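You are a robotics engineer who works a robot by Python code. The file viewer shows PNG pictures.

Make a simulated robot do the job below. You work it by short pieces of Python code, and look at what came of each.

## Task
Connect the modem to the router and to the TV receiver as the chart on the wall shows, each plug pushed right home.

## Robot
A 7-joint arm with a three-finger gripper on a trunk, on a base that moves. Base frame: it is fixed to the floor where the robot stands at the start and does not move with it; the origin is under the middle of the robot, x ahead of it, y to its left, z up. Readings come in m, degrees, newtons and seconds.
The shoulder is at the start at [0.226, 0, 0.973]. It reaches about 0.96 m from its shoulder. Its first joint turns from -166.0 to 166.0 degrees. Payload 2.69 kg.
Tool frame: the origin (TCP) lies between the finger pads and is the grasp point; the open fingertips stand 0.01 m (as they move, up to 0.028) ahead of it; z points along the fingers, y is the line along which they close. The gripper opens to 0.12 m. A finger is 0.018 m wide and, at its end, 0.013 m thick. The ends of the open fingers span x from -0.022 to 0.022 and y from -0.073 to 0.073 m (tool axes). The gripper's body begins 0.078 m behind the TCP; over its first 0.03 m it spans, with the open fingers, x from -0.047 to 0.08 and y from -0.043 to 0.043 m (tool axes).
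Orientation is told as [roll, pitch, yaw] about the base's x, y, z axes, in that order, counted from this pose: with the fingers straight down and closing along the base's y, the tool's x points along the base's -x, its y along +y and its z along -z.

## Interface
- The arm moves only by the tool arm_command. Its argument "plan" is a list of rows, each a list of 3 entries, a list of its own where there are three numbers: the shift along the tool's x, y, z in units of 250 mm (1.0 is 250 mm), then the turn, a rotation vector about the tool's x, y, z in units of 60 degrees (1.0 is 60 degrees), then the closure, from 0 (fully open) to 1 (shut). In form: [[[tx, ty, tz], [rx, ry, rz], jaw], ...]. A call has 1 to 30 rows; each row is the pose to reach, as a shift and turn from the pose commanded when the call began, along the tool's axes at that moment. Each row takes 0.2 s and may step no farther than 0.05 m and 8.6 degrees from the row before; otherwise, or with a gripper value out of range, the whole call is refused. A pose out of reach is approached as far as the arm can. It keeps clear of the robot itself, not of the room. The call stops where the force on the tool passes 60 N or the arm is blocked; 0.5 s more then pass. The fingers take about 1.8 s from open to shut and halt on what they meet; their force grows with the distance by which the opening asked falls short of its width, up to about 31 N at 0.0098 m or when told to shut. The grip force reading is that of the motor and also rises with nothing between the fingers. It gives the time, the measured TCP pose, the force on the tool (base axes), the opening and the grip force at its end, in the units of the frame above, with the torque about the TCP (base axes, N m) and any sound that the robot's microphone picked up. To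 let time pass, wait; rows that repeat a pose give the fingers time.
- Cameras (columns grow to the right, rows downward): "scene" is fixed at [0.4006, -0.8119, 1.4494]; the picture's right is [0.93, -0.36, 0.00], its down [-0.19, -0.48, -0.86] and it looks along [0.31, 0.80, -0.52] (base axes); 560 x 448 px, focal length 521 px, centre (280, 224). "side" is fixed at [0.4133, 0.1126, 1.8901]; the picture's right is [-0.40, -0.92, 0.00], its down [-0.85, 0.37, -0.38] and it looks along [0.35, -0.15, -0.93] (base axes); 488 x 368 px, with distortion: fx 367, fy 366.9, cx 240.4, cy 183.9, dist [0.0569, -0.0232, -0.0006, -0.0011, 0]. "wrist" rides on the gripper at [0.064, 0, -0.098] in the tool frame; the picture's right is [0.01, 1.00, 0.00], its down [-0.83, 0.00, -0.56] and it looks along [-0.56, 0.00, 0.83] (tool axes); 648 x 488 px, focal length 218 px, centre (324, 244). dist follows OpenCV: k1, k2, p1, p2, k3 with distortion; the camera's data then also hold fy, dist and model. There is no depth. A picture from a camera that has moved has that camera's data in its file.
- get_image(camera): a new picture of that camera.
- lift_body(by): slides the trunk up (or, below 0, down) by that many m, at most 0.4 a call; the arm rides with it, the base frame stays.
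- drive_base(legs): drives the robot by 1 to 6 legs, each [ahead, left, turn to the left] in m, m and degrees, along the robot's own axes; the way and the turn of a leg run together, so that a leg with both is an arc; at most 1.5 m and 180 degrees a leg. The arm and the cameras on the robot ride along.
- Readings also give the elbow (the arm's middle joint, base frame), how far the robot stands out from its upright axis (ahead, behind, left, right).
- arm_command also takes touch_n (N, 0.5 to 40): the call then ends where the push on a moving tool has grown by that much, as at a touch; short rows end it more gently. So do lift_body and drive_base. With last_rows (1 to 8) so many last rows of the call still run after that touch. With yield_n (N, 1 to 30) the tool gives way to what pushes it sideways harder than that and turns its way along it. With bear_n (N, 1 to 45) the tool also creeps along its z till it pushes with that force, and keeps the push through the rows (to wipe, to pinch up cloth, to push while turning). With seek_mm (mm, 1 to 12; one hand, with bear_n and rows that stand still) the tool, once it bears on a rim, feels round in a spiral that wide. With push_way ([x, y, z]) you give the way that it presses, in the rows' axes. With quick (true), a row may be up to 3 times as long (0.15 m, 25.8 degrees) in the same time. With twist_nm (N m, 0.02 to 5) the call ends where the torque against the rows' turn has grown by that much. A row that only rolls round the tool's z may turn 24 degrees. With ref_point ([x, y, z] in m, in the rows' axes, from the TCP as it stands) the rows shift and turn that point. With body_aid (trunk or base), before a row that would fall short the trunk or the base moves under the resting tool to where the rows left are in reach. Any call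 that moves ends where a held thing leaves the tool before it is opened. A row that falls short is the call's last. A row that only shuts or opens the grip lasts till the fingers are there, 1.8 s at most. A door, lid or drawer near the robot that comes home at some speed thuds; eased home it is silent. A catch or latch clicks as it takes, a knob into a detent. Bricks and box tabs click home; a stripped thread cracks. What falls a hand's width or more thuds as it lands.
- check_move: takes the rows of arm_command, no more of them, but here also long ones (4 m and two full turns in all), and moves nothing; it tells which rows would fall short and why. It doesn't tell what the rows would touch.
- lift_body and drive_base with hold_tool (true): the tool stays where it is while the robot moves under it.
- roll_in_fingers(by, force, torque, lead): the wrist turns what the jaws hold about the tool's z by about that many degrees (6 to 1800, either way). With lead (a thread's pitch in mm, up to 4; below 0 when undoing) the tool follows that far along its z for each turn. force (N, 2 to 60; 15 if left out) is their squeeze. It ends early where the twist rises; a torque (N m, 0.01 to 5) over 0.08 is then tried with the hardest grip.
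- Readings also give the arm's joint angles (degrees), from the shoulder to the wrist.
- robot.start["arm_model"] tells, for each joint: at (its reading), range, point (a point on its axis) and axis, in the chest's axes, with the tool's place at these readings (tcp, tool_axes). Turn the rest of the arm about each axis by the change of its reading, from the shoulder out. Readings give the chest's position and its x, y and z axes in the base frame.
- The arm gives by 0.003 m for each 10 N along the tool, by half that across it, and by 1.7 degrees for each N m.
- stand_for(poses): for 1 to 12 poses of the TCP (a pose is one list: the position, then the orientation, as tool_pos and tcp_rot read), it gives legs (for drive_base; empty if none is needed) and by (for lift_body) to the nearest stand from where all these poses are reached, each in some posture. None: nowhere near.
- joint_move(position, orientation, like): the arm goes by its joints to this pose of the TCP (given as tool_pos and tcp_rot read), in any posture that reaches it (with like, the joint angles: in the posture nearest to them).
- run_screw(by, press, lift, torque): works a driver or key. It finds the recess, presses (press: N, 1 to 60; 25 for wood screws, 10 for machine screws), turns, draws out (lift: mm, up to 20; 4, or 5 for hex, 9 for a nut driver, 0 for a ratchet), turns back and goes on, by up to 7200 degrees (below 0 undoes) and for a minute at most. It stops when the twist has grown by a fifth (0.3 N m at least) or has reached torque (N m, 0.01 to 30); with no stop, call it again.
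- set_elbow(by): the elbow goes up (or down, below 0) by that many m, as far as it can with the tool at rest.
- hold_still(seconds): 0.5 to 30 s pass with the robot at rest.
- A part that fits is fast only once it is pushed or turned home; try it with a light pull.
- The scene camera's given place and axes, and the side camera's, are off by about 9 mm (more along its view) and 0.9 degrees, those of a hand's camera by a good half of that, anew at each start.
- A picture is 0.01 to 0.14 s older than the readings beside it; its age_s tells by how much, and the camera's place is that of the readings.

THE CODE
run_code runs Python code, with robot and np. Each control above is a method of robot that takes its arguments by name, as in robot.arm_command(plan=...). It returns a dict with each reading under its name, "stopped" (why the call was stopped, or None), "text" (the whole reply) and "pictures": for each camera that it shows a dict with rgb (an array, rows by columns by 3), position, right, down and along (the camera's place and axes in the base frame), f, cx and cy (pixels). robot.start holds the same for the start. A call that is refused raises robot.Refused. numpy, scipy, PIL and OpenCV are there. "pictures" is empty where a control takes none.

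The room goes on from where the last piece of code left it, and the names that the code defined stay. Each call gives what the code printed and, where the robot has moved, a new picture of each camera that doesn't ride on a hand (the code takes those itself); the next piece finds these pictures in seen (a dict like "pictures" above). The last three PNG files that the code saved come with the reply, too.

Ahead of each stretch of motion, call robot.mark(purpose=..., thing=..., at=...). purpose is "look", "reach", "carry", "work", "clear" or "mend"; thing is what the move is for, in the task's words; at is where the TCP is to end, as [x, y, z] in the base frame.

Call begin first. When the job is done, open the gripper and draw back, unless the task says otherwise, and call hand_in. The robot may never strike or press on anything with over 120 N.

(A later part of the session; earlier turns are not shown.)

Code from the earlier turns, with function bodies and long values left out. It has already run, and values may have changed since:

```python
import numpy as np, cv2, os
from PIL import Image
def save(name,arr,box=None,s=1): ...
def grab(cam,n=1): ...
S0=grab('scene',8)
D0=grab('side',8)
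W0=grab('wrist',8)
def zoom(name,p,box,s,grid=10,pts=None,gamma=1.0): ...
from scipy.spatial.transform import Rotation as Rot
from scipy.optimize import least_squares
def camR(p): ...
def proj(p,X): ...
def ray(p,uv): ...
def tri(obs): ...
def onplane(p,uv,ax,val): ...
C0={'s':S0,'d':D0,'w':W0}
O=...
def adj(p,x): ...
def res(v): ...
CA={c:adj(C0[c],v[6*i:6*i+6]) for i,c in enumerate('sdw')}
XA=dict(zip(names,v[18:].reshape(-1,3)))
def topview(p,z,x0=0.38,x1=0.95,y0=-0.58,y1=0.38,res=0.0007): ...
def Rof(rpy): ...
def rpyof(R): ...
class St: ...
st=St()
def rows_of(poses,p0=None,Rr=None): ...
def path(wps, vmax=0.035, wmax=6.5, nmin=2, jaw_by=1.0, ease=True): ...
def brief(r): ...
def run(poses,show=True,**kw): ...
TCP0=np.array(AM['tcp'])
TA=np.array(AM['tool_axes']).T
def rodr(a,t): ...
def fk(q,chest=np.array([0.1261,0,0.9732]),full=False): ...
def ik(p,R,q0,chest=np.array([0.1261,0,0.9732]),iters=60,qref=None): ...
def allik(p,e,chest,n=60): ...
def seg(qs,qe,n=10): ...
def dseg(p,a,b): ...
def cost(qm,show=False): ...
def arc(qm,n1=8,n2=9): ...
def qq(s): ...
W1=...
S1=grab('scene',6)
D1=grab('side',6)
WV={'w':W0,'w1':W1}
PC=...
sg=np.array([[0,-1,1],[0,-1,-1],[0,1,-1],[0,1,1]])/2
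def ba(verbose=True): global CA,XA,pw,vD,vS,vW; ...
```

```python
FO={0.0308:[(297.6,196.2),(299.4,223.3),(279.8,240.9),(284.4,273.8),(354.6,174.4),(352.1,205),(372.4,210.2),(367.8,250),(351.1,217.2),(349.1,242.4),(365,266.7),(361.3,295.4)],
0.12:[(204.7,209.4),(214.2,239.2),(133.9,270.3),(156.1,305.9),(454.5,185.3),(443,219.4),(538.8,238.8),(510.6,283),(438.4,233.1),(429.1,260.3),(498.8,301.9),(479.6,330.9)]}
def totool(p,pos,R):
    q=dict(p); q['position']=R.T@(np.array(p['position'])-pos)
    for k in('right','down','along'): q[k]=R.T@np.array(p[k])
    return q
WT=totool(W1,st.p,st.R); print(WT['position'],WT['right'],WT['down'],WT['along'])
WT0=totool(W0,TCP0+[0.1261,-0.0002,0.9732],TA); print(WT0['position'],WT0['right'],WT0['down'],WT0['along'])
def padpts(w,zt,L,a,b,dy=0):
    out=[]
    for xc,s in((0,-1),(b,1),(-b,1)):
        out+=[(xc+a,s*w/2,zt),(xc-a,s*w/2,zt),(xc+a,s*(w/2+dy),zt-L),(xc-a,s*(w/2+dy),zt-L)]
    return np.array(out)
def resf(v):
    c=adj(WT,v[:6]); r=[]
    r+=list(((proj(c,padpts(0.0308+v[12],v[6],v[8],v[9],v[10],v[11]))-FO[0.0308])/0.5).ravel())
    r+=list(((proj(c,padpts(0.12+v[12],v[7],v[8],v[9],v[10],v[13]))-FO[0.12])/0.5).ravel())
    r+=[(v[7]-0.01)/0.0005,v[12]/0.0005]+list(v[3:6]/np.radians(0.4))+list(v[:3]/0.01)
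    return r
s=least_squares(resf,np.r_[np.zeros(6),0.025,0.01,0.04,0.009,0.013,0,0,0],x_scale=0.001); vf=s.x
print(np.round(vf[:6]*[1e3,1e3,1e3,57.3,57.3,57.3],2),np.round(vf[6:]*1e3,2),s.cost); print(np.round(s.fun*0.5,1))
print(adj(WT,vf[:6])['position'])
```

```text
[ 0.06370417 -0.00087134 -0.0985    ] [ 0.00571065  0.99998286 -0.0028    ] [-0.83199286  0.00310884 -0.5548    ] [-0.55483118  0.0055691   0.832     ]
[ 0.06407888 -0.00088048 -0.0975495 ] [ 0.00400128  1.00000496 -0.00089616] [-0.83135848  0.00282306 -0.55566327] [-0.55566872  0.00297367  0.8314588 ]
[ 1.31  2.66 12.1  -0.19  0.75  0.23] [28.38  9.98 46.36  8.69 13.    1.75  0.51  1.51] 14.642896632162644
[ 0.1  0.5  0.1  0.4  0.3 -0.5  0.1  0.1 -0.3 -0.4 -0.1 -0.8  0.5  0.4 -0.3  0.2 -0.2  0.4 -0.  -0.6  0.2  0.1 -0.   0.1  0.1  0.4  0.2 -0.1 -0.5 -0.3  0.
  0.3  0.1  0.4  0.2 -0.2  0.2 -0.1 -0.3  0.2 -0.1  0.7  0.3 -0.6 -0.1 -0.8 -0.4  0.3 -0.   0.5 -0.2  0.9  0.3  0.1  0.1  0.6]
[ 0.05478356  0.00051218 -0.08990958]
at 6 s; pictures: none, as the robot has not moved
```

```python
def ba(verbose=True):
    global CA,XA,vW,pw,vS,vD,vF,WC
    names=list(O); wk=list(WV)
    X0=np.array([XA[k] if k in XA else tri([({**C0,**WV}[c],uv) for c,uv in O[k].items()])[0] for k in names])
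    def cams(v):
        cs={'s':adj(S0,v[:6]),'d':adj(D0,v[6:12])}
        for i,k in enumerate(wk): cs[k]=adj(adj(WV[k],v[12:18]),v[28+6*i:34+6*i])
        return cs
    n0=28+6*len(wk)
    def res(v):
        cs=cams(v); X=dict(zip(names,v[n0:].reshape(-1,3))); r=[]
        for k in names:
            for c,uv in O[k].items(): r+=list((proj(cs[c],X[k])[0]-uv)/(1.2 if ('tip' in k or '_c' in k or k[:2] in('m_','t_','ta','sh') or k[:3]=='r_f') else 0.5))
        for (k,c),uv in PC.items(): r+=list(((proj(cs[c],X[k]+sg*[0,v[18],v[19]])-uv)/0.4).ravel())
        for i,s in enumerate([1,1,0.8]):
            r+=list(v[6*i:6*i+3]/(np.array([.005,.005,.010])*s))+list(v[6*i+3:6*i+6]/(np.radians(.6)*s))
        for i in range(len(wk)): r+=list(v[28+6*i:31+6*i]/0.0006)+list(v[31+6*i:34+6*i]/np.radians(0.1))
        r+=resf(np.r_[v[12:18],v[20:28]])[:-6]
        def same(ks,ax,sg):
            a=np.array([X[k][ax] for k in ks]); return list((a-a.mean())/sg)
        prt=['IPTV','SPARE','MNET','OUT','TNET','WAN','LAN']
        r+=same(['yA_c','yB_c','bA_c','bB_c'],2,.002)+same(prt,2,.0005)+same(prt,0,.0007)
        r+=same(['m_bl','m_fr','m_fl','t_bl','t_br','t_fr','t_fl','r_fr','r_fl'],2,.0015)
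        r+=same(['ch_tl','ch_tr'],2,.001)+same(['ch_tl','ch_tr','ch_y1','ch_y2','ch_b1','ch_b2'],0,.002)
        r+=same(['r_sR','r_sL'],2,.001)
        return np.array(r)
    v0=np.r_[vS,vD,vW,0.014,0.01,vf[6:],np.zeros(6*len(wk)),X0.ravel()]
    sol=least_squares(res,v0,loss='soft_l1',x_scale=0.001,max_nfev=25); v=sol.x
    CA=cams(v); XA=dict(zip(names,v[n0:].reshape(-1,3))); vW=v[12:18]; pw=v[18:20]; vS=v[:6]; vD=v[6:12]; vF=v[20:28]; WC=adj(WT,vW)
    print(np.round(np.r_[v[:18],v[28:n0]].reshape(-1,6)*[1e3,1e3,1e3,57.3,57.3,57.3],2), sol.cost,'port',pw,'fing',np.round(vF*1e3,1),WC['position'])
    for k in names:
        if verbose or k in ['IPTV','MNET','TNET','WAN']: print(k,np.round(XA[k],4),[np.round(proj(CA[c],XA[k])[0]-uv,1).tolist() for c,uv in O[k].items()])
    for (k,c),uv in PC.items(): print(k,c,np.round(proj(CA[c],XA[k]+sg*[0,*pw])-uv,1).tolist())
ba()
c=CA['w1']
for n,uv in dict(bodyL=(306,172),bodyL2=(307.7,172),bodyR=(319.3,172),bodyback=(313,160.5),bodyfront=(313,185.7),noseL=(309,191),noseR=(317.1,191),tip=(313,197),boot=(312.5,148.5),cabL=(321,130),cabR=(326,130)).items():
    print(n,np.round(onplane(c,uv,2,0.819),4))
# table height from its front edge and the shelf foot
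for uv in [(523,5),(500,120),(480,220)]:
    print([np.round(onplane(c,uv,2,z),4) for z in (0.80,0.81)])
print([np.round(onplane(CA['w'],(200,186.8),2,z),4) for z in (0.80,0.81)])
print([np.round(onplane(CA['s'],(140,320),2,z),4) for z in (0.80,0.81)])
print([np.round(onplane(CA['d'],(441.5,227.5),2,z),4) for z in (0.80,0.81)])
```

```text
[[  0.35   4.37 -12.89   0.2   -1.08   1.32]
 [  6.08   0.54   4.9    0.38  -0.17   0.33]
 [  1.23   2.36  12.05  -0.03   0.71   0.22]
 [  0.07   0.23   0.     0.07  -0.02   0.01]
 [  0.15  -0.04   0.06  -0.02  -0.03  -0.02]] 29.56971744034156 port [0.01393725 0.00995607] fing [28.3 10.  46.2  8.7 13.   1.8  0.5  1.7] [ 0.0550576   0.00043371 -0.08978758]
yA_tip [0.6035 0.2808 0.8089] [[0.1, 0.0], [-0.1, 0.0], [-0.1, -0.2], [-0.0, 0.1]]
yA_c [0.6117 0.2574 0.8114] [[0.6, -0.4], [0.4, 0.7], [0.1, -0.3], [-0.2, -0.1]]
yB_tip [0.6434 0.2929 0.8095] [[0.2, -0.3], [-0.0, 0.3], [-0.2, -0.2], [-0.2, -0.1]]
yB_c [0.6505 0.2675 0.8109] [[0.6, 0.3], [0.3, 0.4], [0.1, 0.3], [0.4, 0.3]]
bA_tip [ 0.5881 -0.0666  0.8113] [[0.0, -0.0], [0.0, 0.1]]
bA_c [ 0.5844 -0.0925  0.8112] [[0.5, 0.5], [0.2, -0.7], [0.4, 0.3]]
bB_tip [ 0.6291 -0.0759  0.8102] [[0.1, 0.1], [0.0, -0.3], [0.1, 0.1]]
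bB_c [ 0.6236 -0.1014  0.8112] [[0.0, 0.3], [0.7, -0.3], [0.0, 0.3]]
IPTV [ 0.7701 -0.0738  0.862 ] [[-0.2, -0.0], [-0.0, -0.2]]
SPARE [ 0.7701 -0.124   0.8621] [[-0.2, -0.0], [-0.2, -0.0]]
MNET [ 0.7701 -0.1742  0.862 ] [[-0.2, -0.3], [0.2, -0.1]]
OUT [ 0.7701 -0.3707  0.8622] [[0.1, 0.1], [-0.2, 0.4]]
TNET [ 0.7702 -0.4207  0.8622] [[0.1, 0.1], [-0.1, 0.6]]
m_bl [ 0.8899 -0.0308  0.8889] [[0.4, 0.4], [0.1, -0.2], [0.2, 0.1]]
m_fr [ 0.7712 -0.2188  0.8884] [[0.0, -0.2], [0.2, -0.0]]
m_fl [ 0.7719 -0.0304  0.888 ] [[-0.1, -0.1], [0.6, 0.1], [-0.1, 0.3]]
t_bl [ 0.8904 -0.3206  0.8885] [[0.2, -0.1], [0.1, 0.6]]
t_br [ 0.8899 -0.4673  0.889 ] [[-0.0, 0.5], [-1.0, 0.1]]
t_fr [ 0.7727 -0.4672  0.8887] [[0.2, 0.0], [-0.2, 0.6]]
t_fl [ 0.7728 -0.321   0.8882] [[-0.2, -0.2], [0.4, -0.4]]
r_sR [0.8307 0.0489 0.8434] [[0.1, -0.2], [-0.1, -0.5], [0.2, -0.2]]
r_sL [0.8293 0.2434 0.8427] [[0.2, 0.2], [0.1, 0.4]]
r_fr [0.772  0.0632 0.8887] [[0.1, 0.2], [0.1, -0.1]]
r_fl [0.7743 0.2343 0.8882] [[0.2, -1.3], [-0.3, -0.4]]
tab_fl [0.4359 0.326  0.7921] [[-3.0, 0.8], [0.1, 1.5]]
ch_tl [0.938  0.106  1.2702] [[0.0, 0.1], [0.0, 0.1]]
ch_tr [ 0.9385 -0.3535  1.2696] [[-0.2, -0.0], [0.2, -0.2]]
ch_y1 [ 0.9369 -0.0791  1.047 ] [[-0.1, 0.1], [-0.0, -0.2]]
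ch_y2 [ 0.9362 -0.2972  1.0473] [[0.0, 0.0], [-0.1, -0.1]]
ch_b1 [0.9367 0.0246 0.999 ] [[0.0, 0.0], [-0.0, -0.1]]
ch_b2 [ 0.937  -0.1693  0.9993] [[0.1, -0.1], [-0.0, 0.2]]
sh_fl [0.7733 0.2747 0.8365] [[0.2, -0.3], [-0.1, -0.3]]
WAN [0.77   0.1455 0.8621] [[0.0, 0.0], [-0.1, 0.0]]
LAN [0.7701 0.1909 0.8622] [[0.0, 0.0], [0.0, -0.1]]
MNET w1 [[0.2, 0.4], [0.2, -0.2], [-0.3, -0.3], [-0.1, 0.1]]
SPARE w1 [[-0.1, -0.1], [-0.0, -0.1], [-0.1, -0.1], [0.2, 0.2]]
IPTV w1 [[-0.2, -0.0], [-0.1, -0.2], [0.1, 0.1], [0.1, 0.1]]
bodyL [ 0.6292 -0.1045  0.819 ]
bodyL2 [ 0.6276 -0.1042  0.819 ]
bodyR [ 0.6165 -0.1021  0.819 ]
bodyback [ 0.6202 -0.1137  0.819 ]
bodyfront [ 0.6255 -0.0899  0.819 ]
noseL [ 0.6307 -0.0853  0.819 ]
noseR [ 0.6225 -0.0837  0.819 ]
tip [ 0.6281 -0.0782  0.819 ]
boot [ 0.6184 -0.1242  0.819 ]
cabL [ 0.6077 -0.1376  0.819 ]
cabR [ 0.6033 -0.1368  0.819 ]
[array([ 0.4444, -0.1887,  0.8   ]), array([ 0.451 , -0.1875,  0.81  ])]
[array([ 0.4426, -0.1125,  0.8   ]), array([ 0.4493, -0.1145,  0.81  ])]
[array([ 0.44  , -0.0057,  0.8   ]), array([ 0.4468, -0.0122,  0.81  ])]
[array([0.4302, 0.1273, 0.8   ]), array([0.4267, 0.1333, 0.81  ])]
[array([ 0.4386, -0.0678,  0.8   ]), array([ 0.438 , -0.0794,  0.81  ])]
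[array([ 0.4418, -0.5712,  0.8   ]), array([ 0.4416, -0.5649,  0.81  ])]
at 6 s; pictures: none, as the robot has not moved
```

```python
def tile(ims,cols):
    w=max(i.width for i in ims);h=max(i.height for i in ims);rows=(len(ims)+cols-1)//cols
    T=Image.new('RGB',(w*cols,h*rows))
    for k,i in enumerate(ims): T.paste(i,((k%cols)*w,(k//cols)*h))
    return T
tile([zoom(None,S0,(208,290,254,324),16,grid=5,gamma=0.75),zoom(None,S0,(178,196,224,230),16,grid=5,gamma=0.75),
      zoom(None,W0,(264,260,310,294),16,grid=5,gamma=0.75),zoom(None,W1,(326,344,372,378),16,grid=5,gamma=0.75),
      zoom(None,D0,(256,222,302,256),16,grid=5,gamma=0.75),zoom(None,D1,(134,262,180,296),16,grid=5,gamma=0.75)],2).save('a.png')
```

```text
at 6 s; pictures: a.png
```

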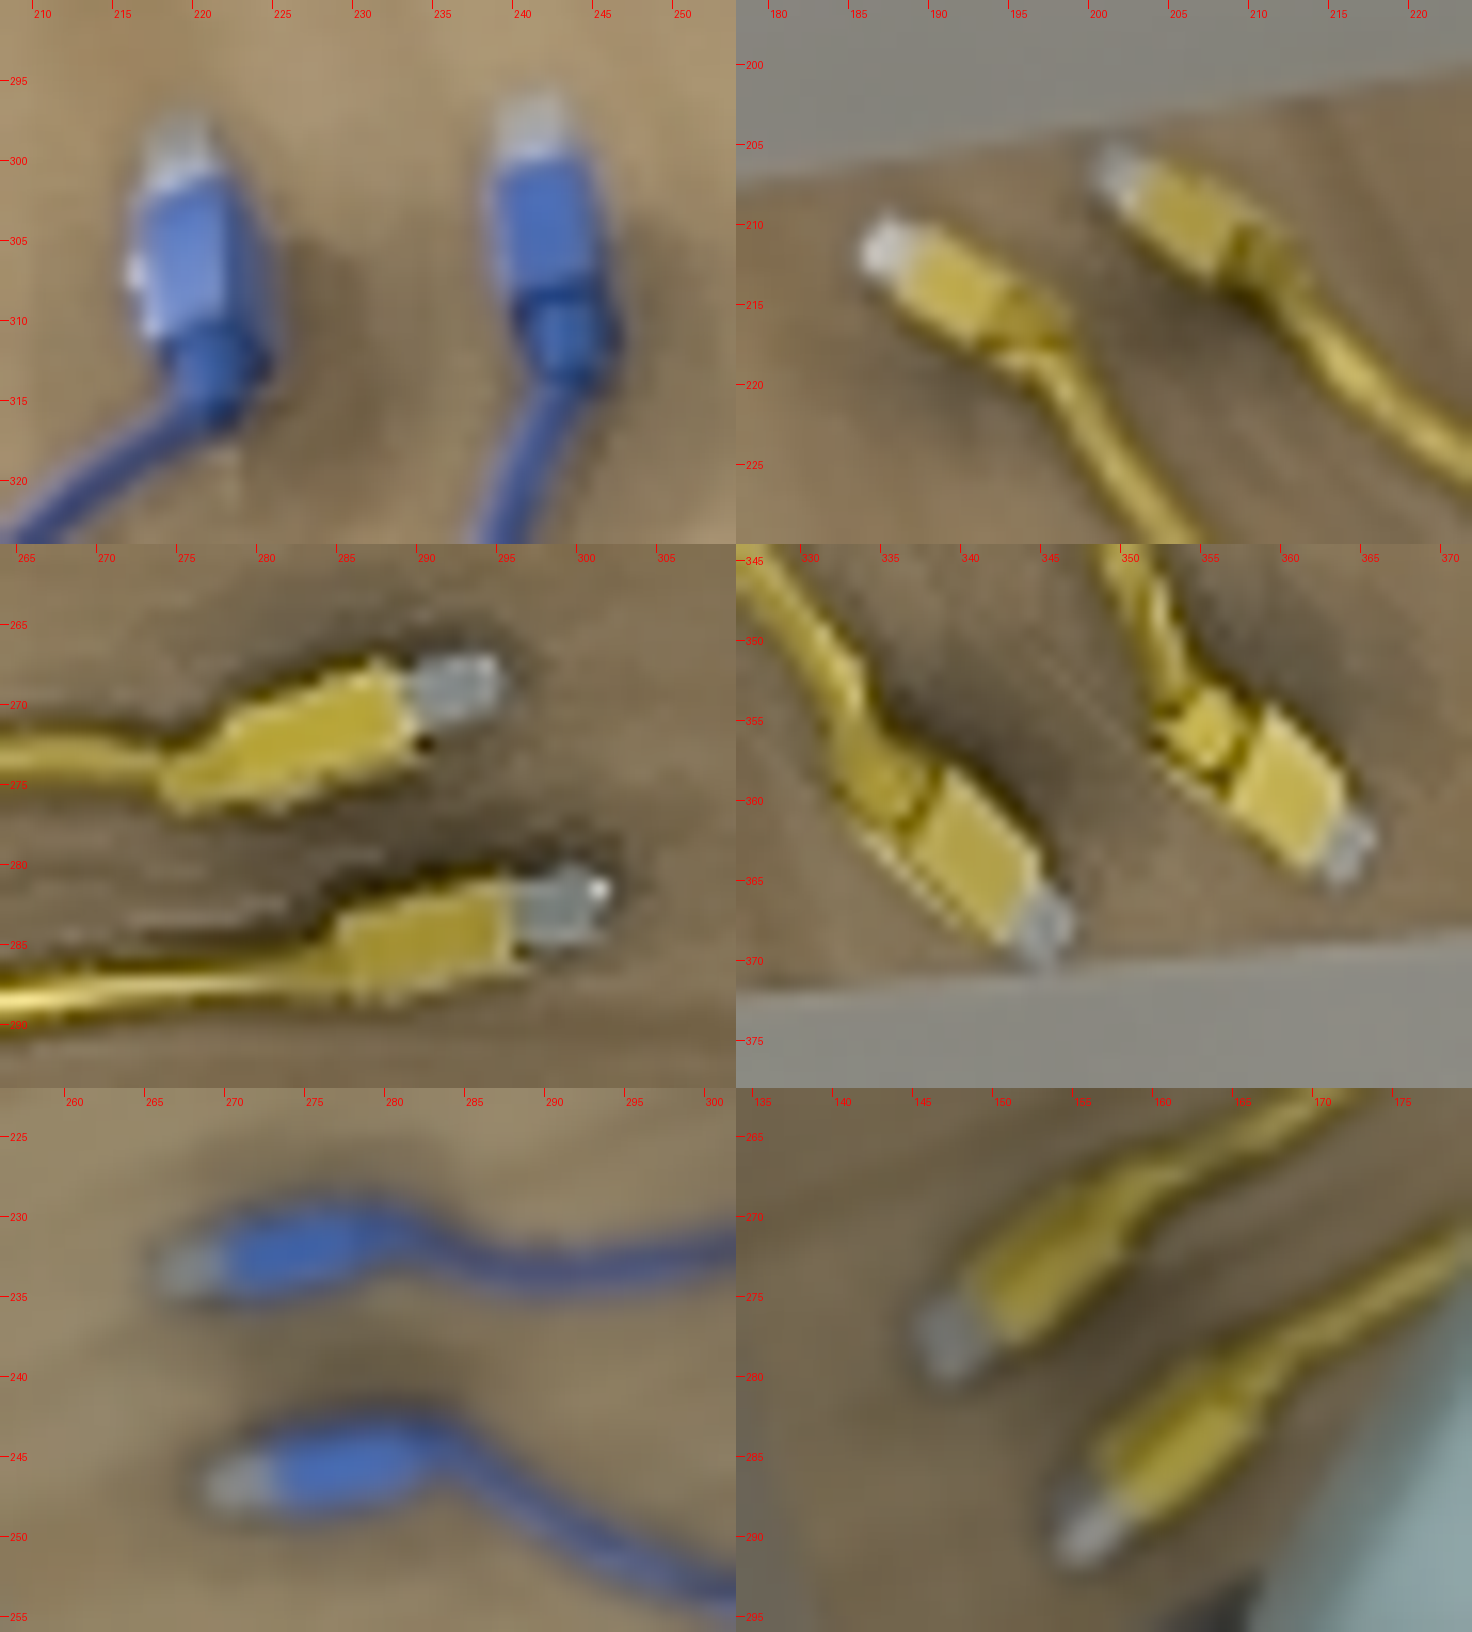

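```python
from scipy.ndimage import gaussian_filter
# plug frame: origin at the shoulder (body front), x toward the tip, z = the face that looks up at roll 0
def plugR(yaw,pitch,roll): return Rot.from_euler('xyz',[roll,pitch,yaw],degrees=True).as_matrix()
def boxfaces(x0,x1,w,h,w1=None,h1=None):
    w1=w if w1 is None else w1; h1=h if h1 is None else h1
    a=[(x0,-w/2,-h/2),(x0,w/2,-h/2),(x0,w/2,h/2),(x0,-w/2,h/2)]; b=[(x1,-w1/2,-h1/2),(x1,w1/2,-h1/2),(x1,w1/2,h1/2),(x1,-w1/2,h1/2)]
    F=[a[::-1],b]+[[a[i],a[(i+1)%4],b[(i+1)%4],b[i]] for i in range(4)]
    return [np.array(f) for f in F]
def plugparts(dm):
    bl,bw,bh,nl,nw,nh,tl,td=dm
    n=8; an=np.arange(n+1)*2*np.pi/n
    boot=[np.array([(-bl-tl,0.42*td*np.cos(an[i]),0.42*td*np.sin(an[i])),(-bl-tl,0.42*td*np.cos(an[i+1]),0.42*td*np.sin(an[i+1])),(-bl,td/2*np.cos(an[i+1]),td/2*np.sin(an[i+1])),(-bl,td/2*np.cos(an[i]),td/2*np.sin(an[i]))]) for i in range(n)]
    return [boxfaces(0,nl,nw,nh),boxfaces(-bl,0,bw,bh),boot]
def softpoly(uv,U,V,sig):
    from scipy.special import erf
    a=0.5*np.sum(uv[:,0]*np.roll(uv[:,1],-1)-uv[:,1]*np.roll(uv[:,0],-1)); m=np.ones_like(U); sgn=np.sign(a)
    for i in range(len(uv)):
        p,q=uv[i],uv[(i+1)%len(uv)]; e=q-p; L=np.hypot(*e)+1e-9
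        d=sgn*(e[0]*(V-p[1])-e[1]*(U-p[0]))/L; m=m*np.clip(0.5+d/sig,0,1)
    return m
def layers(c,pos,R,dm,box,blur,ss=4):
    U,V=np.meshgrid(box[0]+(np.arange((box[2]-box[0])*ss)+.5)/ss,box[1]+(np.arange((box[3]-box[1])*ss)+.5)/ss)
    parts=plugparts(dm); cl=R.T@(c['position']-pos)
    order=[0,1,2] if cl[0]>0 else ([1,0,2] if cl[0]>-dm[0] else [2,1,0])
    free=np.ones_like(U); out=[]
    for pi in order:
        tot=np.zeros_like(U); ms=[]
        for f in parts[pi]:
            nrm=np.cross(f[1]-f[0],f[2]-f[1])
            if nrm@(cl-f[0])<=0: continue
            m=softpoly(proj(c,f@R.T+pos),U,V,1/ss); tot+=m; ms.append(m*free)
        out+=ms if pi!=2 else [sum(ms)]
        free=free*np.clip(1-tot,0,1)
    H,W=box[3]-box[1],box[2]-box[0]
    return [gaussian_filter(m,blur*ss).reshape(H,ss,W,ss).mean((1,3)) for m in out]
def signal(rgb,box,col):
    a=rgb[box[1]:box[3],box[0]:box[2]].astype(float)
    bd=np.r_[a[0],a[-1],a[:,0],a[:,-1]]; k=np.median(bd[:,2]/np.maximum(bd[:,0],1))
    return a[...,2]-k*a[...,0]
def wire(name,c,rgb,pos,R,dm,box,s,gamma=0.75):
    from PIL import ImageDraw
    im=zoom(None,rgb,box,s,grid=5,gamma=gamma); d=ImageDraw.Draw(im); cl=R.T@(c['position']-pos)
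    for part in plugparts(dm)[:2]:
        for f in part:
            if np.cross(f[1]-f[0],f[2]-f[1])@(cl-f[0])<=0: continue
            uv=(proj(c,f@R.T+pos)-box[:2])*s; d.line([tuple(x) for x in uv]+[tuple(uv[0])],fill=(255,0,0))
    if name: im.save(name)
    return im
def plugres(views,pos,R,dm):
    r=[]
    for c,sig,box,blur,wt in views:
        L=layers(c,pos,R,dm,box,blur); A=np.stack([l.ravel() for l in L],1)*wt.ravel()[:,None]; b=(sig*wt).ravel()
        x=np.linalg.solve(A.T@A+0.02*np.eye(A.shape[1]),A.T@b); r.append((A@x-b)/8)
    return np.concatenate(r)
def mkview(c,rgb,box,blur,pos,R,dm,occl=None):
    sig=signal(rgb,box,None)
    # leave out what lies behind the boot (the cable)
    U,V=np.meshgrid(np.arange(box[0],box[2])+.5,np.arange(box[1],box[3])+.5)
    a,b=proj(c,np.array([pos+R@[-dm[0]-0.006,0,0],pos])); e=(b-a)/np.linalg.norm(b-a)
    L=sum(layers(c,pos,R,dm,box,1.5))
    wt=(((U-a[0])*e[0]+(V-a[1])*e[1])>-1)*(L>0.004)*1.0
    if occl is not None: wt*=~occl(U,V)
    return (c,sig,box,blur,wt)
dm=np.array([0.025,0.0115,0.015,0.012,0.008,0.0115,0.013,0.009])
init={'bB':(np.array([0.6262,-0.0885,0.810]),[78,0,-9]),'bA':(np.array([0.5863,-0.0795,0.811]),[82,0,-30]),'yA':(np.array([0.6075,0.2695,0.810]),[109,0,-42]),'yB':(np.array([0.647,0.280,0.810]),[105,0,-42])}
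IM={'s':S0['rgb'],'d':D0['rgb'],'w':W0['rgb'],'w1':W1['rgb']}
def roi(c,pos,R,dm,m=5):
    uv=proj(c,np.vstack([f for part in plugparts(dm) for f in part])@R.T+pos); return tuple(int(x) for x in (*(uv.min(0)-m),*(uv.max(0)+m+1)))
ims=[]
for k,(pos,e) in init.items():
    for cn in (['s','w1'] if k[0]=='b' else ['w','w1']):
        c=CA[cn]; u=proj(c,pos+plugR(*e)@[-0.008,0,0])[0].astype(int); h=28 if (cn=='w1' and k[0]=='b') else 14
        ims.append(wire(None,c,IM[cn],pos,plugR(*e),dm,(u[0]-h,u[1]-h,u[0]+h,u[1]+h),196/h))
tile(ims,4).save('a.png')
```

```text
at 6 s; pictures: a.png
```

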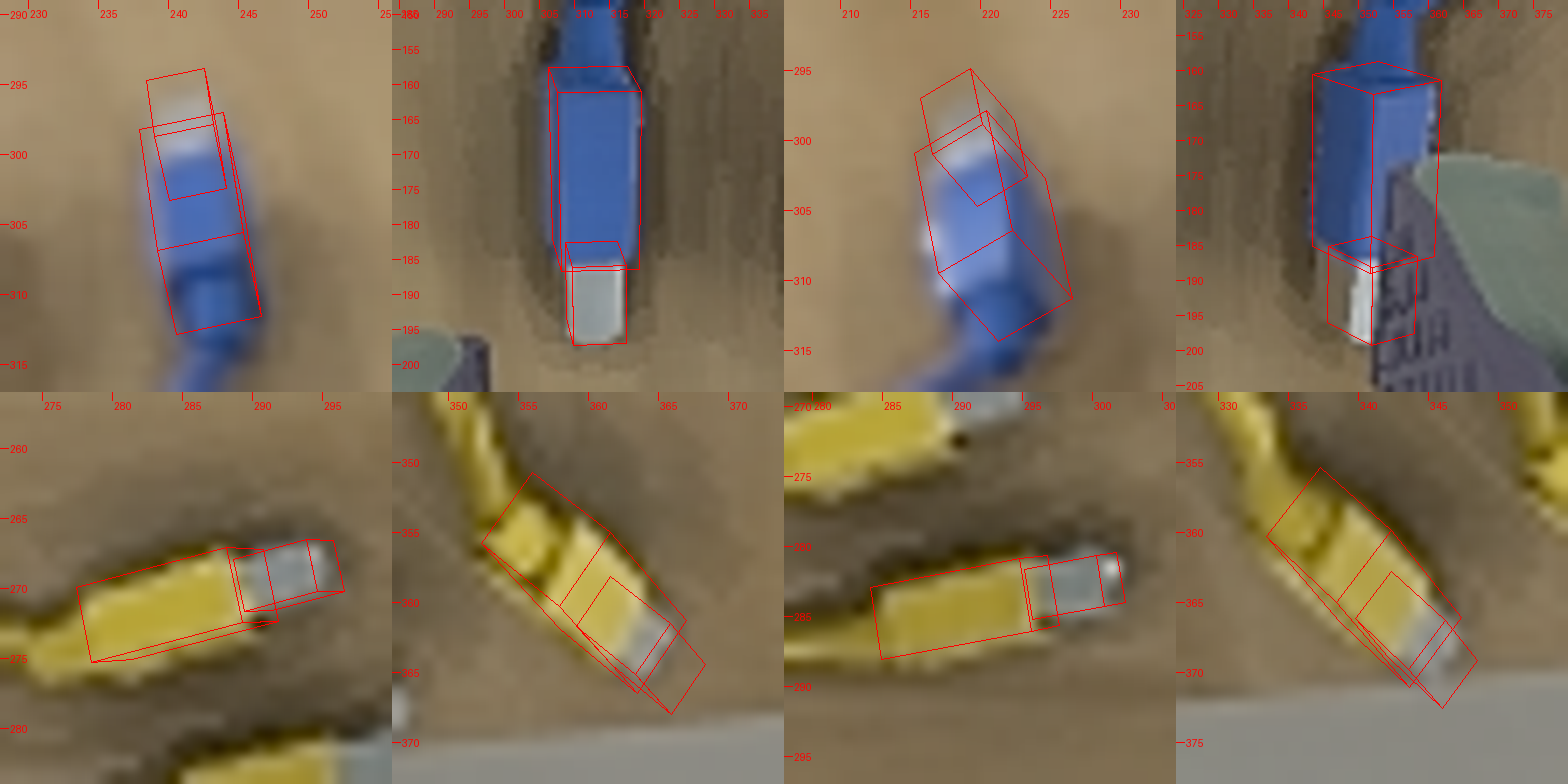

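```python
import time
BL={'s':0.6,'d':0.9,'w':0.3,'w1':0.3}
dm=np.array([0.025,0.0115,0.012,0.012,0.008,0.008,0.013,0.009])
for k in init: init[k][0][2]=0.808
VW={}
for k,(pos,e) in init.items():
    VW[k]=[]
    for cn in (['s','w1','d'] if k[0]=='b' else ['s','w','w1','d']):
        occ=(lambda U,V:(V>170)&(U>351+np.clip(205-V,0,40)*0.05)) if (k=='bA' and cn=='w1') else None
        VW[k].append(mkview(CA[cn],IM[cn],roi(CA[cn],pos,plugR(*e),dm),BL[cn],pos,plugR(*e),dm,occ))
ks=list(init)
def rall(v):
    return np.concatenate([plugres(VW[k],v[8+6*i:11+6*i]/1e3,plugR(*v[11+6*i:14+6*i]),v[:8]/1e3) for i,k in enumerate(ks)])
v0=np.r_[dm*1e3,np.concatenate([np.r_[init[k][0]*1e3,init[k][1]] for k in ks])]
def lm(f,v,steps,iters=10,tmax=50):
    t0=time.time(); r=f(v); lam=1e-2
    for it in range(iters):
        J=np.stack([(f(v+np.eye(len(v))[i]*steps[i])-r)/steps[i] for i in range(len(v))],1); H=J.T@J; g=J.T@r
        for k in range(6):
            vn=v-np.linalg.solve(H+lam*np.diag(np.diag(H)+1e-6),g); rn=f(vn)
            if rn@rn<r@r: break
            lam*=5
        else: break
        imp=r@r-rn@rn; v,r=vn,rn; lam/=4
        if imp<1e-4*(r@r) or time.time()-t0>tmax: break
    return v,r@r
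t=time.time()
vp,cst=lm(rall,v0,[0.1]*8+([0.1]*3+[0.5]*3)*4)
print(time.time()-t,cst); print(np.round(vp[:8],1)); print(np.round(vp[8:].reshape(4,6),1))
ims=[]
for i,k in enumerate(ks):
    pos=vp[8+6*i:11+6*i]/1e3; e=vp[11+6*i:14+6*i]
    for cn in (['s','w1'] if k[0]=='b' else ['w','w1']):
        c=CA[cn]; u=proj(c,pos+plugR(*e)@[-0.008,0,0])[0].astype(int); h=28 if (cn=='w1' and k[0]=='b') else 14
        ims.append(wire(None,c,IM[cn],pos,plugR(*e),vp[:8]/1e3,(u[0]-h,u[1]-h,u[0]+h,u[1]+h),196/h))
tile(ims,4).save('a.png')
```

```text
51.48635649681091 4961.689037971337
[25.6 12.  11.8 12.9  8.7 11.8 12.3  9.6]
[[627.9 -87.4 802.7  76.4   6.1 -15.4]
 [587.4 -78.  803.5  76.9   2.9 -26.4]
 [611.5 268.6 807.5 106.5   4.7 -53.9]
 [649.8 280.  807.7 106.3  -0.7 -53.2]]
at 6 s; pictures: a.png
```

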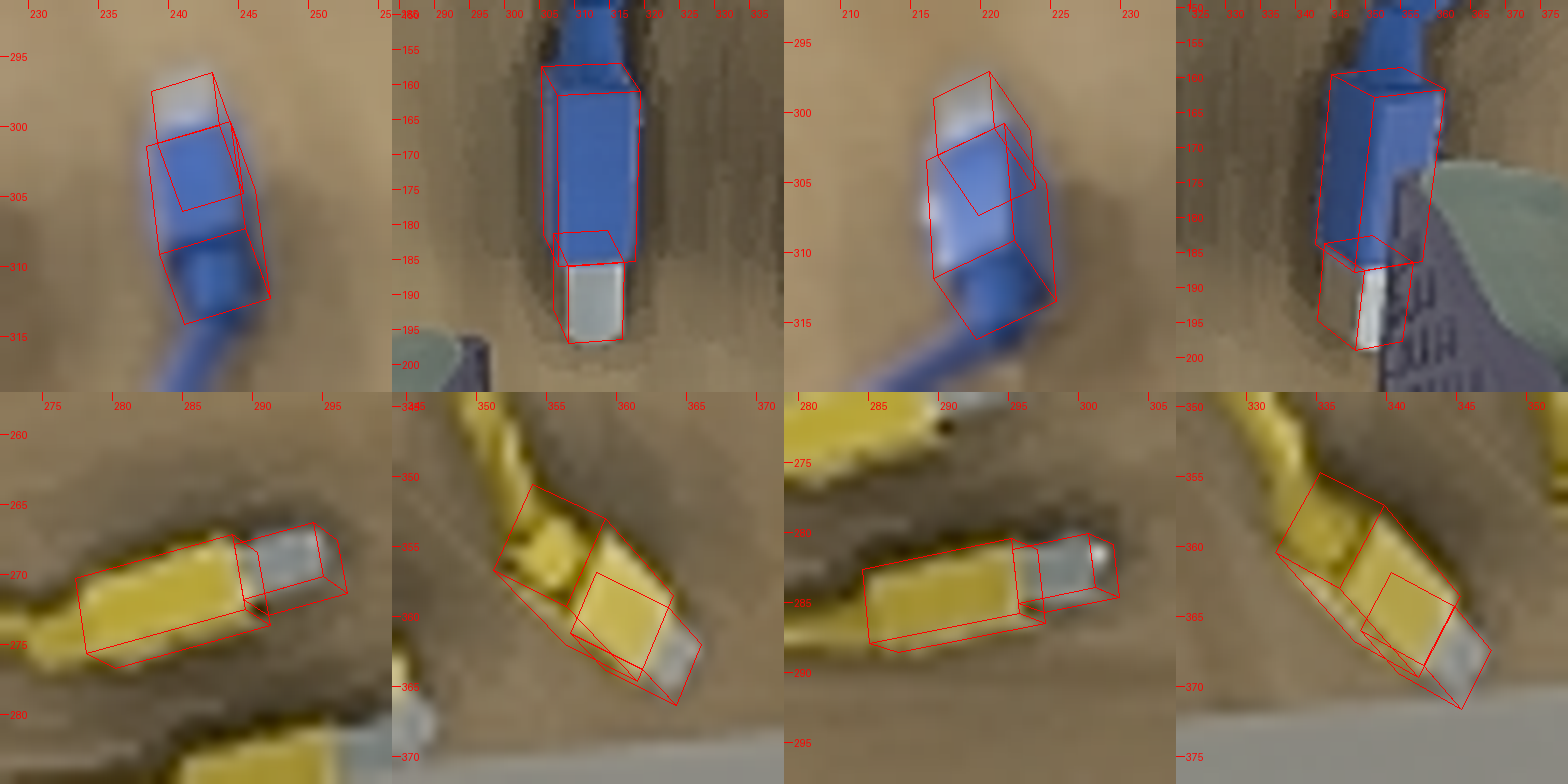

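```python
from PIL import ImageDraw
def drawtool(c,rgb,pos,R,box,s,segs):
    im=zoom(None,rgb,box,s,gamma=0.8); d=ImageDraw.Draw(im)
    for a,b in segs:
        uv=(proj(c,np.array([pos+R@a,pos+R@b]))-box[:2])*s; d.line([tuple(uv[0]),tuple(uv[1])],fill=(255,0,0))
    return im
def boxsegs(x0,x1,y0,y1,z0,z1):
    S=[]
    for x in(x0,x1):
        for y in(y0,y1): S.append(((x,y,z0),(x,y,z1)))
        for z in(z0,z1): S.append(((x,y0,z),(x,y1,z)))
    for y in(y0,y1):
        for z in(z0,z1): S.append(((x0,y,z),(x1,y,z)))
    return [(np.array(a),np.array(b)) for a,b in S]
bs=boxsegs(-0.047,0.047,-0.043,0.043,-0.108,-0.078)
a=drawtool(CA['s'],S0['rgb'],TCP0+[0.1261,-0.0002,0.9732],TA,(0,0,110,135),7,bs+boxsegs(-0.009,0.009,-0.073,-0.06,-0.03,0.01))
b=drawtool(CA['s'],S1['rgb'],st.p,st.R,(180,140,290,275),7,bs+boxsegs(-0.009,0.009,-0.0284,-0.0154,-0.018,0.028)+boxsegs(0.004,0.022,0.0154,0.0284,-0.018,0.028))
tile([a,b],2).save('a.png')
```

```text
at 6 s; pictures: a.png
```

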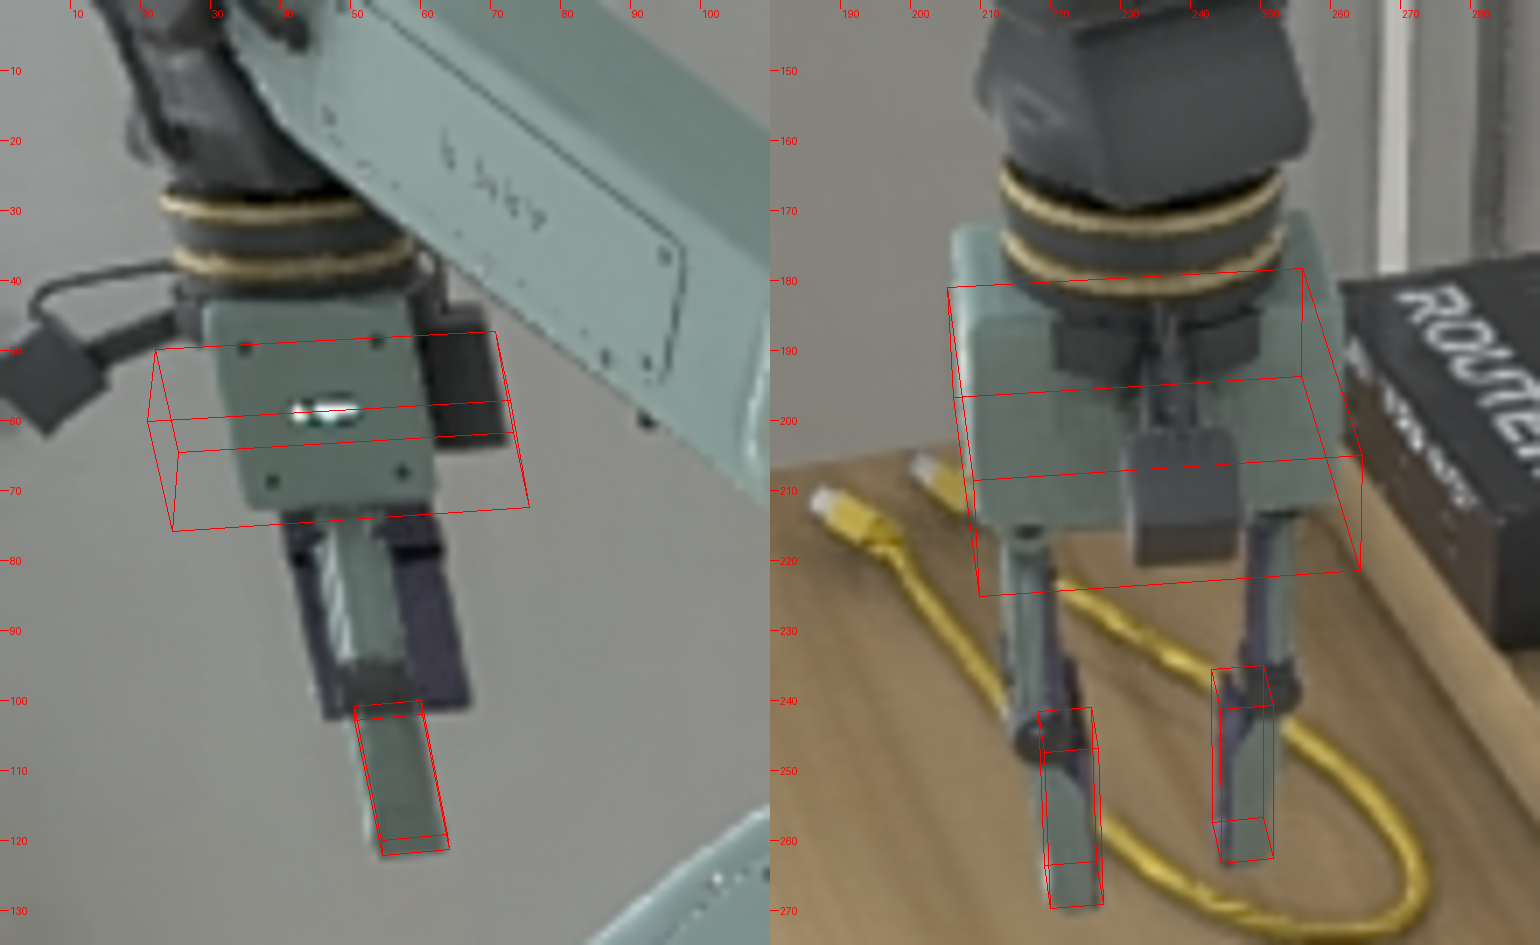

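```python
def snap(key,n=6):
    p=grab('wrist',n); p['cmd']=(st.p.copy(),st.R.copy()); p['r']={k:v for k,v in st.last.items() if k!='pictures'}
    c=adj(p,vW); SN[key]=p; CA[key]=c; IM[key]=p['rgb']; BL[key]=0.3
    # tool pose that goes with the camera
    Rt=camR(p).T@camR(WT); pt=np.array(p['position'])-Rt@WT['position']; p['tool']=(pt,Rt)
    print('tool by camera',np.round(pt,4),np.round(rpyof(Rt),2))
    return p
SN={}
yaw=77.5; al=7
ax=np.array([np.cos(np.radians(yaw)),np.sin(np.radians(yaw)),0])
tip=np.array([0.6275,-0.0875,0.845])-0.0235*ax
Rg=Rof([0,-al,yaw]); p=tip-Rg[:,2]*0.028
r=run(path([(p,(0,-al,yaw),0.79)],vmax=0.02))
W2=snap('w2'); S2=grab('scene',6)
save('a.png',W2['rgb'],s=2)
zoom('b.png',W2,(285,140,405,260),10,gamma=0.7)
```

```text
clock: 8.2
tool_pos: [0.6224, -0.1119, 0.8731]
tcp_rot: [-0.1, -7.2, 77.3]
ft_force: [-0.3, -0.2, 0.2]
moment: [0.0, -0.02, -0.02]
grip_width: 0.0264
grip_force: 0.1
joint angles: [-41.6, 105.9, 78.4, 117.3, 73.7, 99.0, 25.1]
elbow: [0.508, 0.2036, 1.0761]
joints allow a turn about the tool's z of: [150.0, -200.0]
trunk travel left (down, up): [-0.55, 0.063]
robot x, y, heading: [-0.004, 0.0006, 0.1]
stands out: [0.666, 0.306, 0.306, 0.306]
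chest position: [0.1261, -0.0002, 0.9729]
chest axes: [[1.0, 0.0, 0.0], [0.0, 1.0, 0.0], [0.0, 0.0, 1.0]]
cmd [ 0.6217 -0.1138  0.8728] [-0.  -7.  77.5]
tool by camera [ 0.6221 -0.1136  0.8724] [-0.34 -7.25 77.32]
at 8 s; pictures: scene, side, a.png, b.png
```

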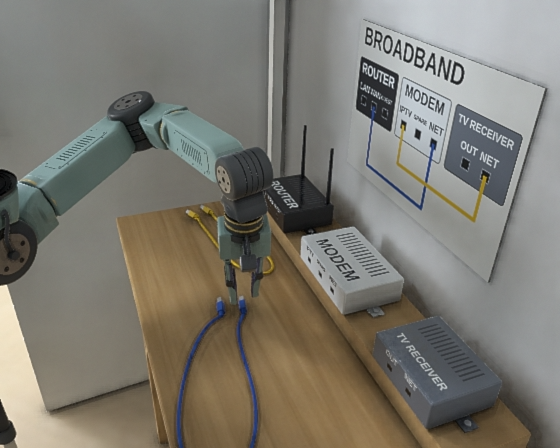

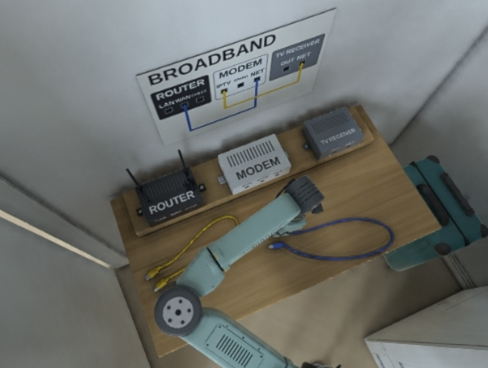

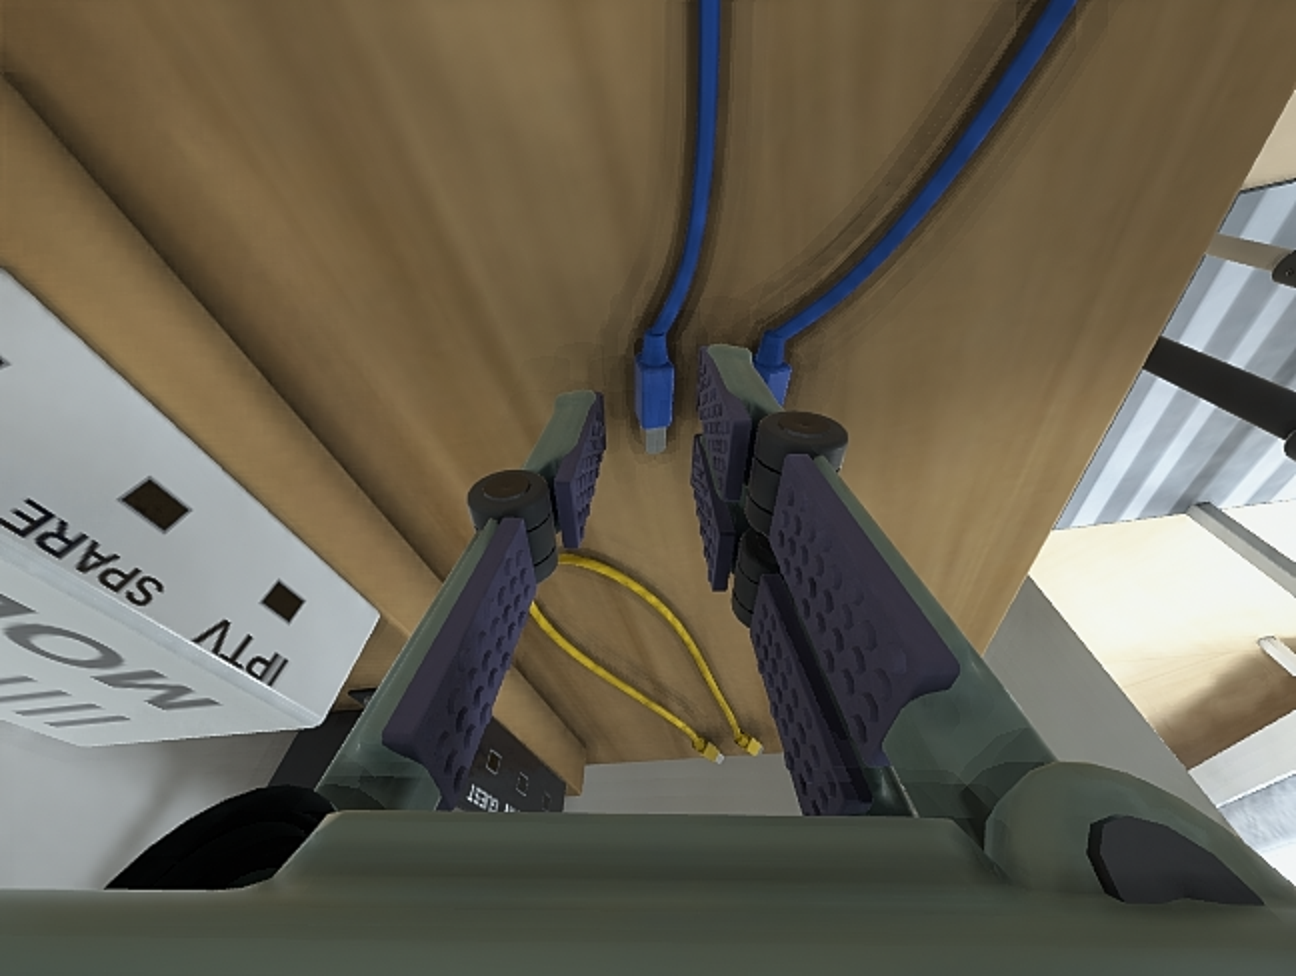

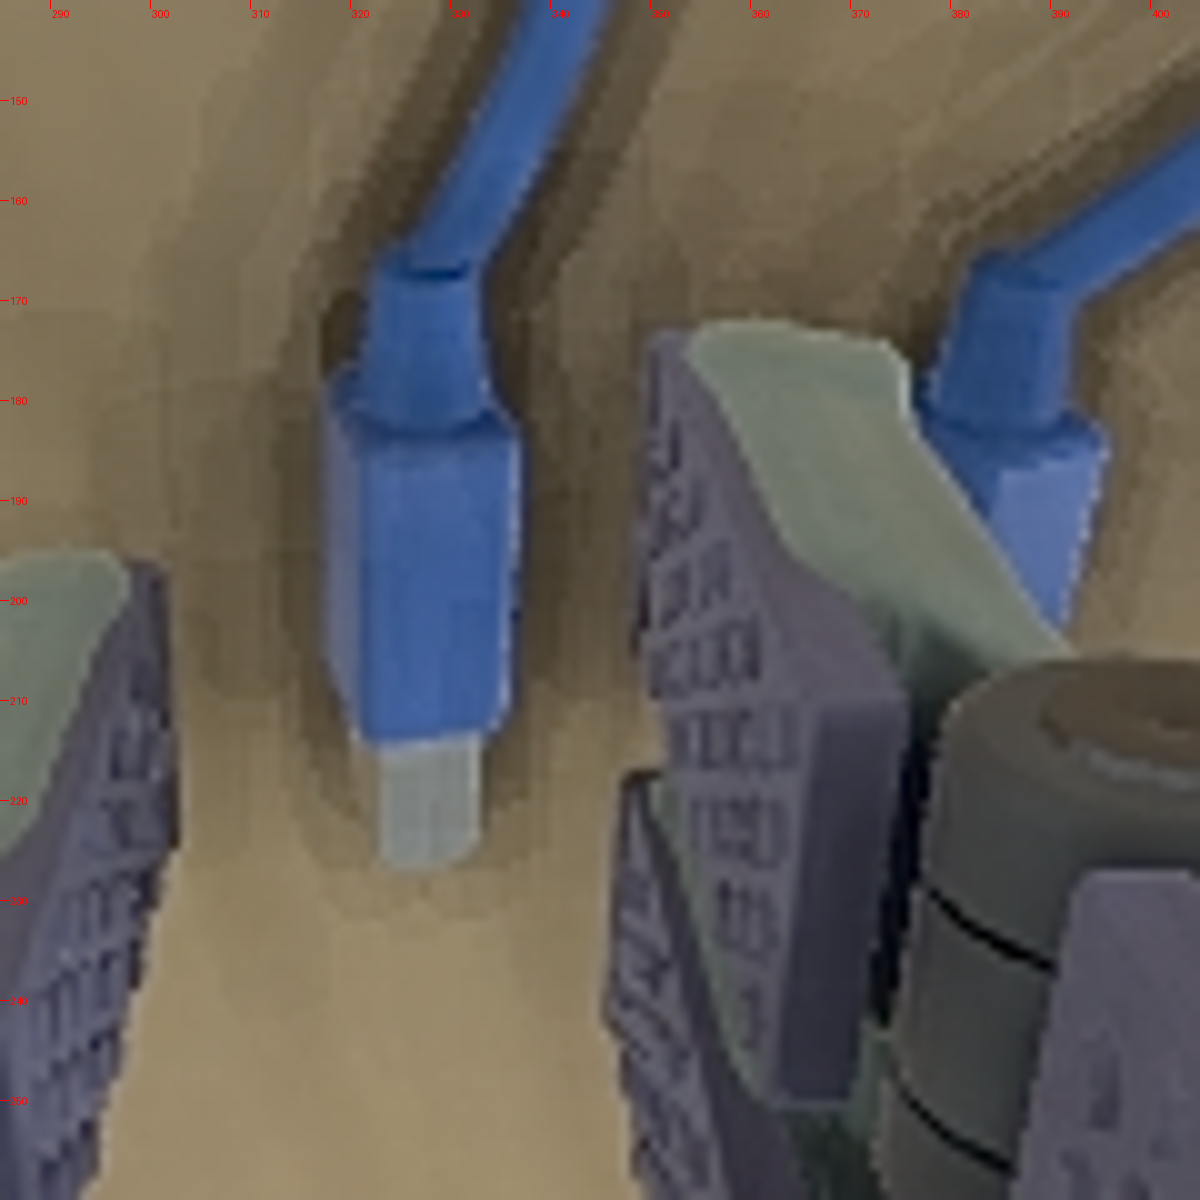

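```python
def fitquad(rgb,uv0,m=4,blur=0.4,mask=None):
    uv0=np.array(uv0); box=tuple(int(x) for x in(*(uv0.min(0)-m),*(uv0.max(0)+m+1))); ss=4
    g=rgb[box[1]:box[3],box[0]:box[2]].astype(float).mean(2); H,W=g.shape
    U,V=np.meshgrid(box[0]+(np.arange(W*ss)+.5)/ss,box[1]+(np.arange(H*ss)+.5)/ss)
    wt=np.ones_like(g) if mask is None else mask(*np.meshgrid(np.arange(box[0],box[2])+.5,np.arange(box[1],box[3])+.5))*1.0
    def f(v):
        M=gaussian_filter(softpoly(v.reshape(4,2),U,V,1/ss),blur*ss).reshape(H,ss,W,ss).mean((1,3))
        A=np.stack([M.ravel(),1-M.ravel()],1)*wt.ravel()[:,None]; b=(g*wt).ravel(); x=np.linalg.lstsq(A,b,rcond=None)[0]; return A@x-b
    v,c=lm(f,uv0.ravel().copy(),[0.05]*8,iters=20); return v.reshape(4,2)
WV['w2']=W2
for k in('SPARE','IPTV'):
    u0=proj(CA['w2'],XA[k]+sg*[0,*pw]); u=fitquad(W2['rgb'],u0); print(k,np.round(u-u0,1).tolist()); PC[(k,'w2')]=u
for k in('SPARE','IPTV','MNET'):
    u0=np.array(PC[(k,'w1')]); u=fitquad(W1['rgb'],u0); print(k,np.round(u-u0,1).tolist()); PC[(k,'w1')]=u
for k in ['bA_c','bB_c','yA_c','yB_c','bA_tip','bB_tip','yA_tip','yB_tip']: pass
print(proj(CA['w2'],XA['WAN']))
O.pop('tab_fl',None)
ba(False)
zoom('a.png',W2,(230,350,400,410),8,gamma=0.7,pts=proj(CA['w2'],XA['WAN']))
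zoom('b.png',W2,(50,230,165,320),10,gamma=0.5)
```

```text
SPARE [[0.9, 0.9], [0.4, 1.4], [-0.3, 0.7], [0.3, 0.3]]
IPTV [[0.5, 0.7], [0.1, 1.1], [-0.3, 0.7], [-0.0, 0.3]]
SPARE [[0.3, 0.1], [-0.1, 0.3], [-0.4, -0.2], [0.3, -0.1]]
IPTV [[0.0, 0.0], [-0.2, 0.1], [-0.2, 0.1], [0.0, -0.1]]
MNET [[0.6, 0.8], [0.0, 0.3], [-0.8, -0.4], [-0.2, -0.3]]
[[261.14954693 391.35524963]]
[[  0.31   3.97 -10.52   0.21  -1.09   1.26]
 [  6.83   0.33   6.57   0.39  -0.13   0.31]
 [  1.28   2.34  12.03  -0.01   0.73   0.22]
 [  0.02   0.19  -0.07   0.07  -0.     0.02]
 [  0.15   0.1    0.13  -0.01  -0.04  -0.01]
 [ -0.05  -0.11  -0.02  -0.01   0.01  -0.01]] 24.799064191946538 port [0.013498   0.00953571] fing [28.3 10.  46.2  8.7 13.   1.8  0.5  1.7] [ 0.05508918  0.00047872 -0.08979127]
IPTV [ 0.7699 -0.0738  0.8625] [[-0.2, -0.0], [0.0, -0.2]]
MNET [ 0.7699 -0.174   0.8624] [[-0.2, -0.2], [0.2, -0.1]]
TNET [ 0.7699 -0.4198  0.8626] [[0.1, 0.1], [-0.1, 0.6]]
WAN [0.7698 0.1452 0.8625] [[0.0, 0.1], [-0.1, 0.0]]
MNET w1 [[0.0, 0.1], [0.0, -0.1], [-0.1, -0.1], [0.0, 0.2]]
SPARE w1 [[-0.0, 0.0], [0.0, -0.0], [-0.0, -0.1], [-0.1, 0.0]]
IPTV w1 [[-0.0, 0.0], [0.0, 0.0], [0.0, -0.0], [-0.0, -0.0]]
SPARE w2 [[0.1, 0.0], [-0.1, -0.0], [0.0, 0.0], [-0.0, -0.0]]
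IPTV w2 [[-0.0, -0.0], [-0.0, -0.0], [0.0, 0.0], [0.0, -0.0]]
at 8 s; pictures: a.png, b.png
```

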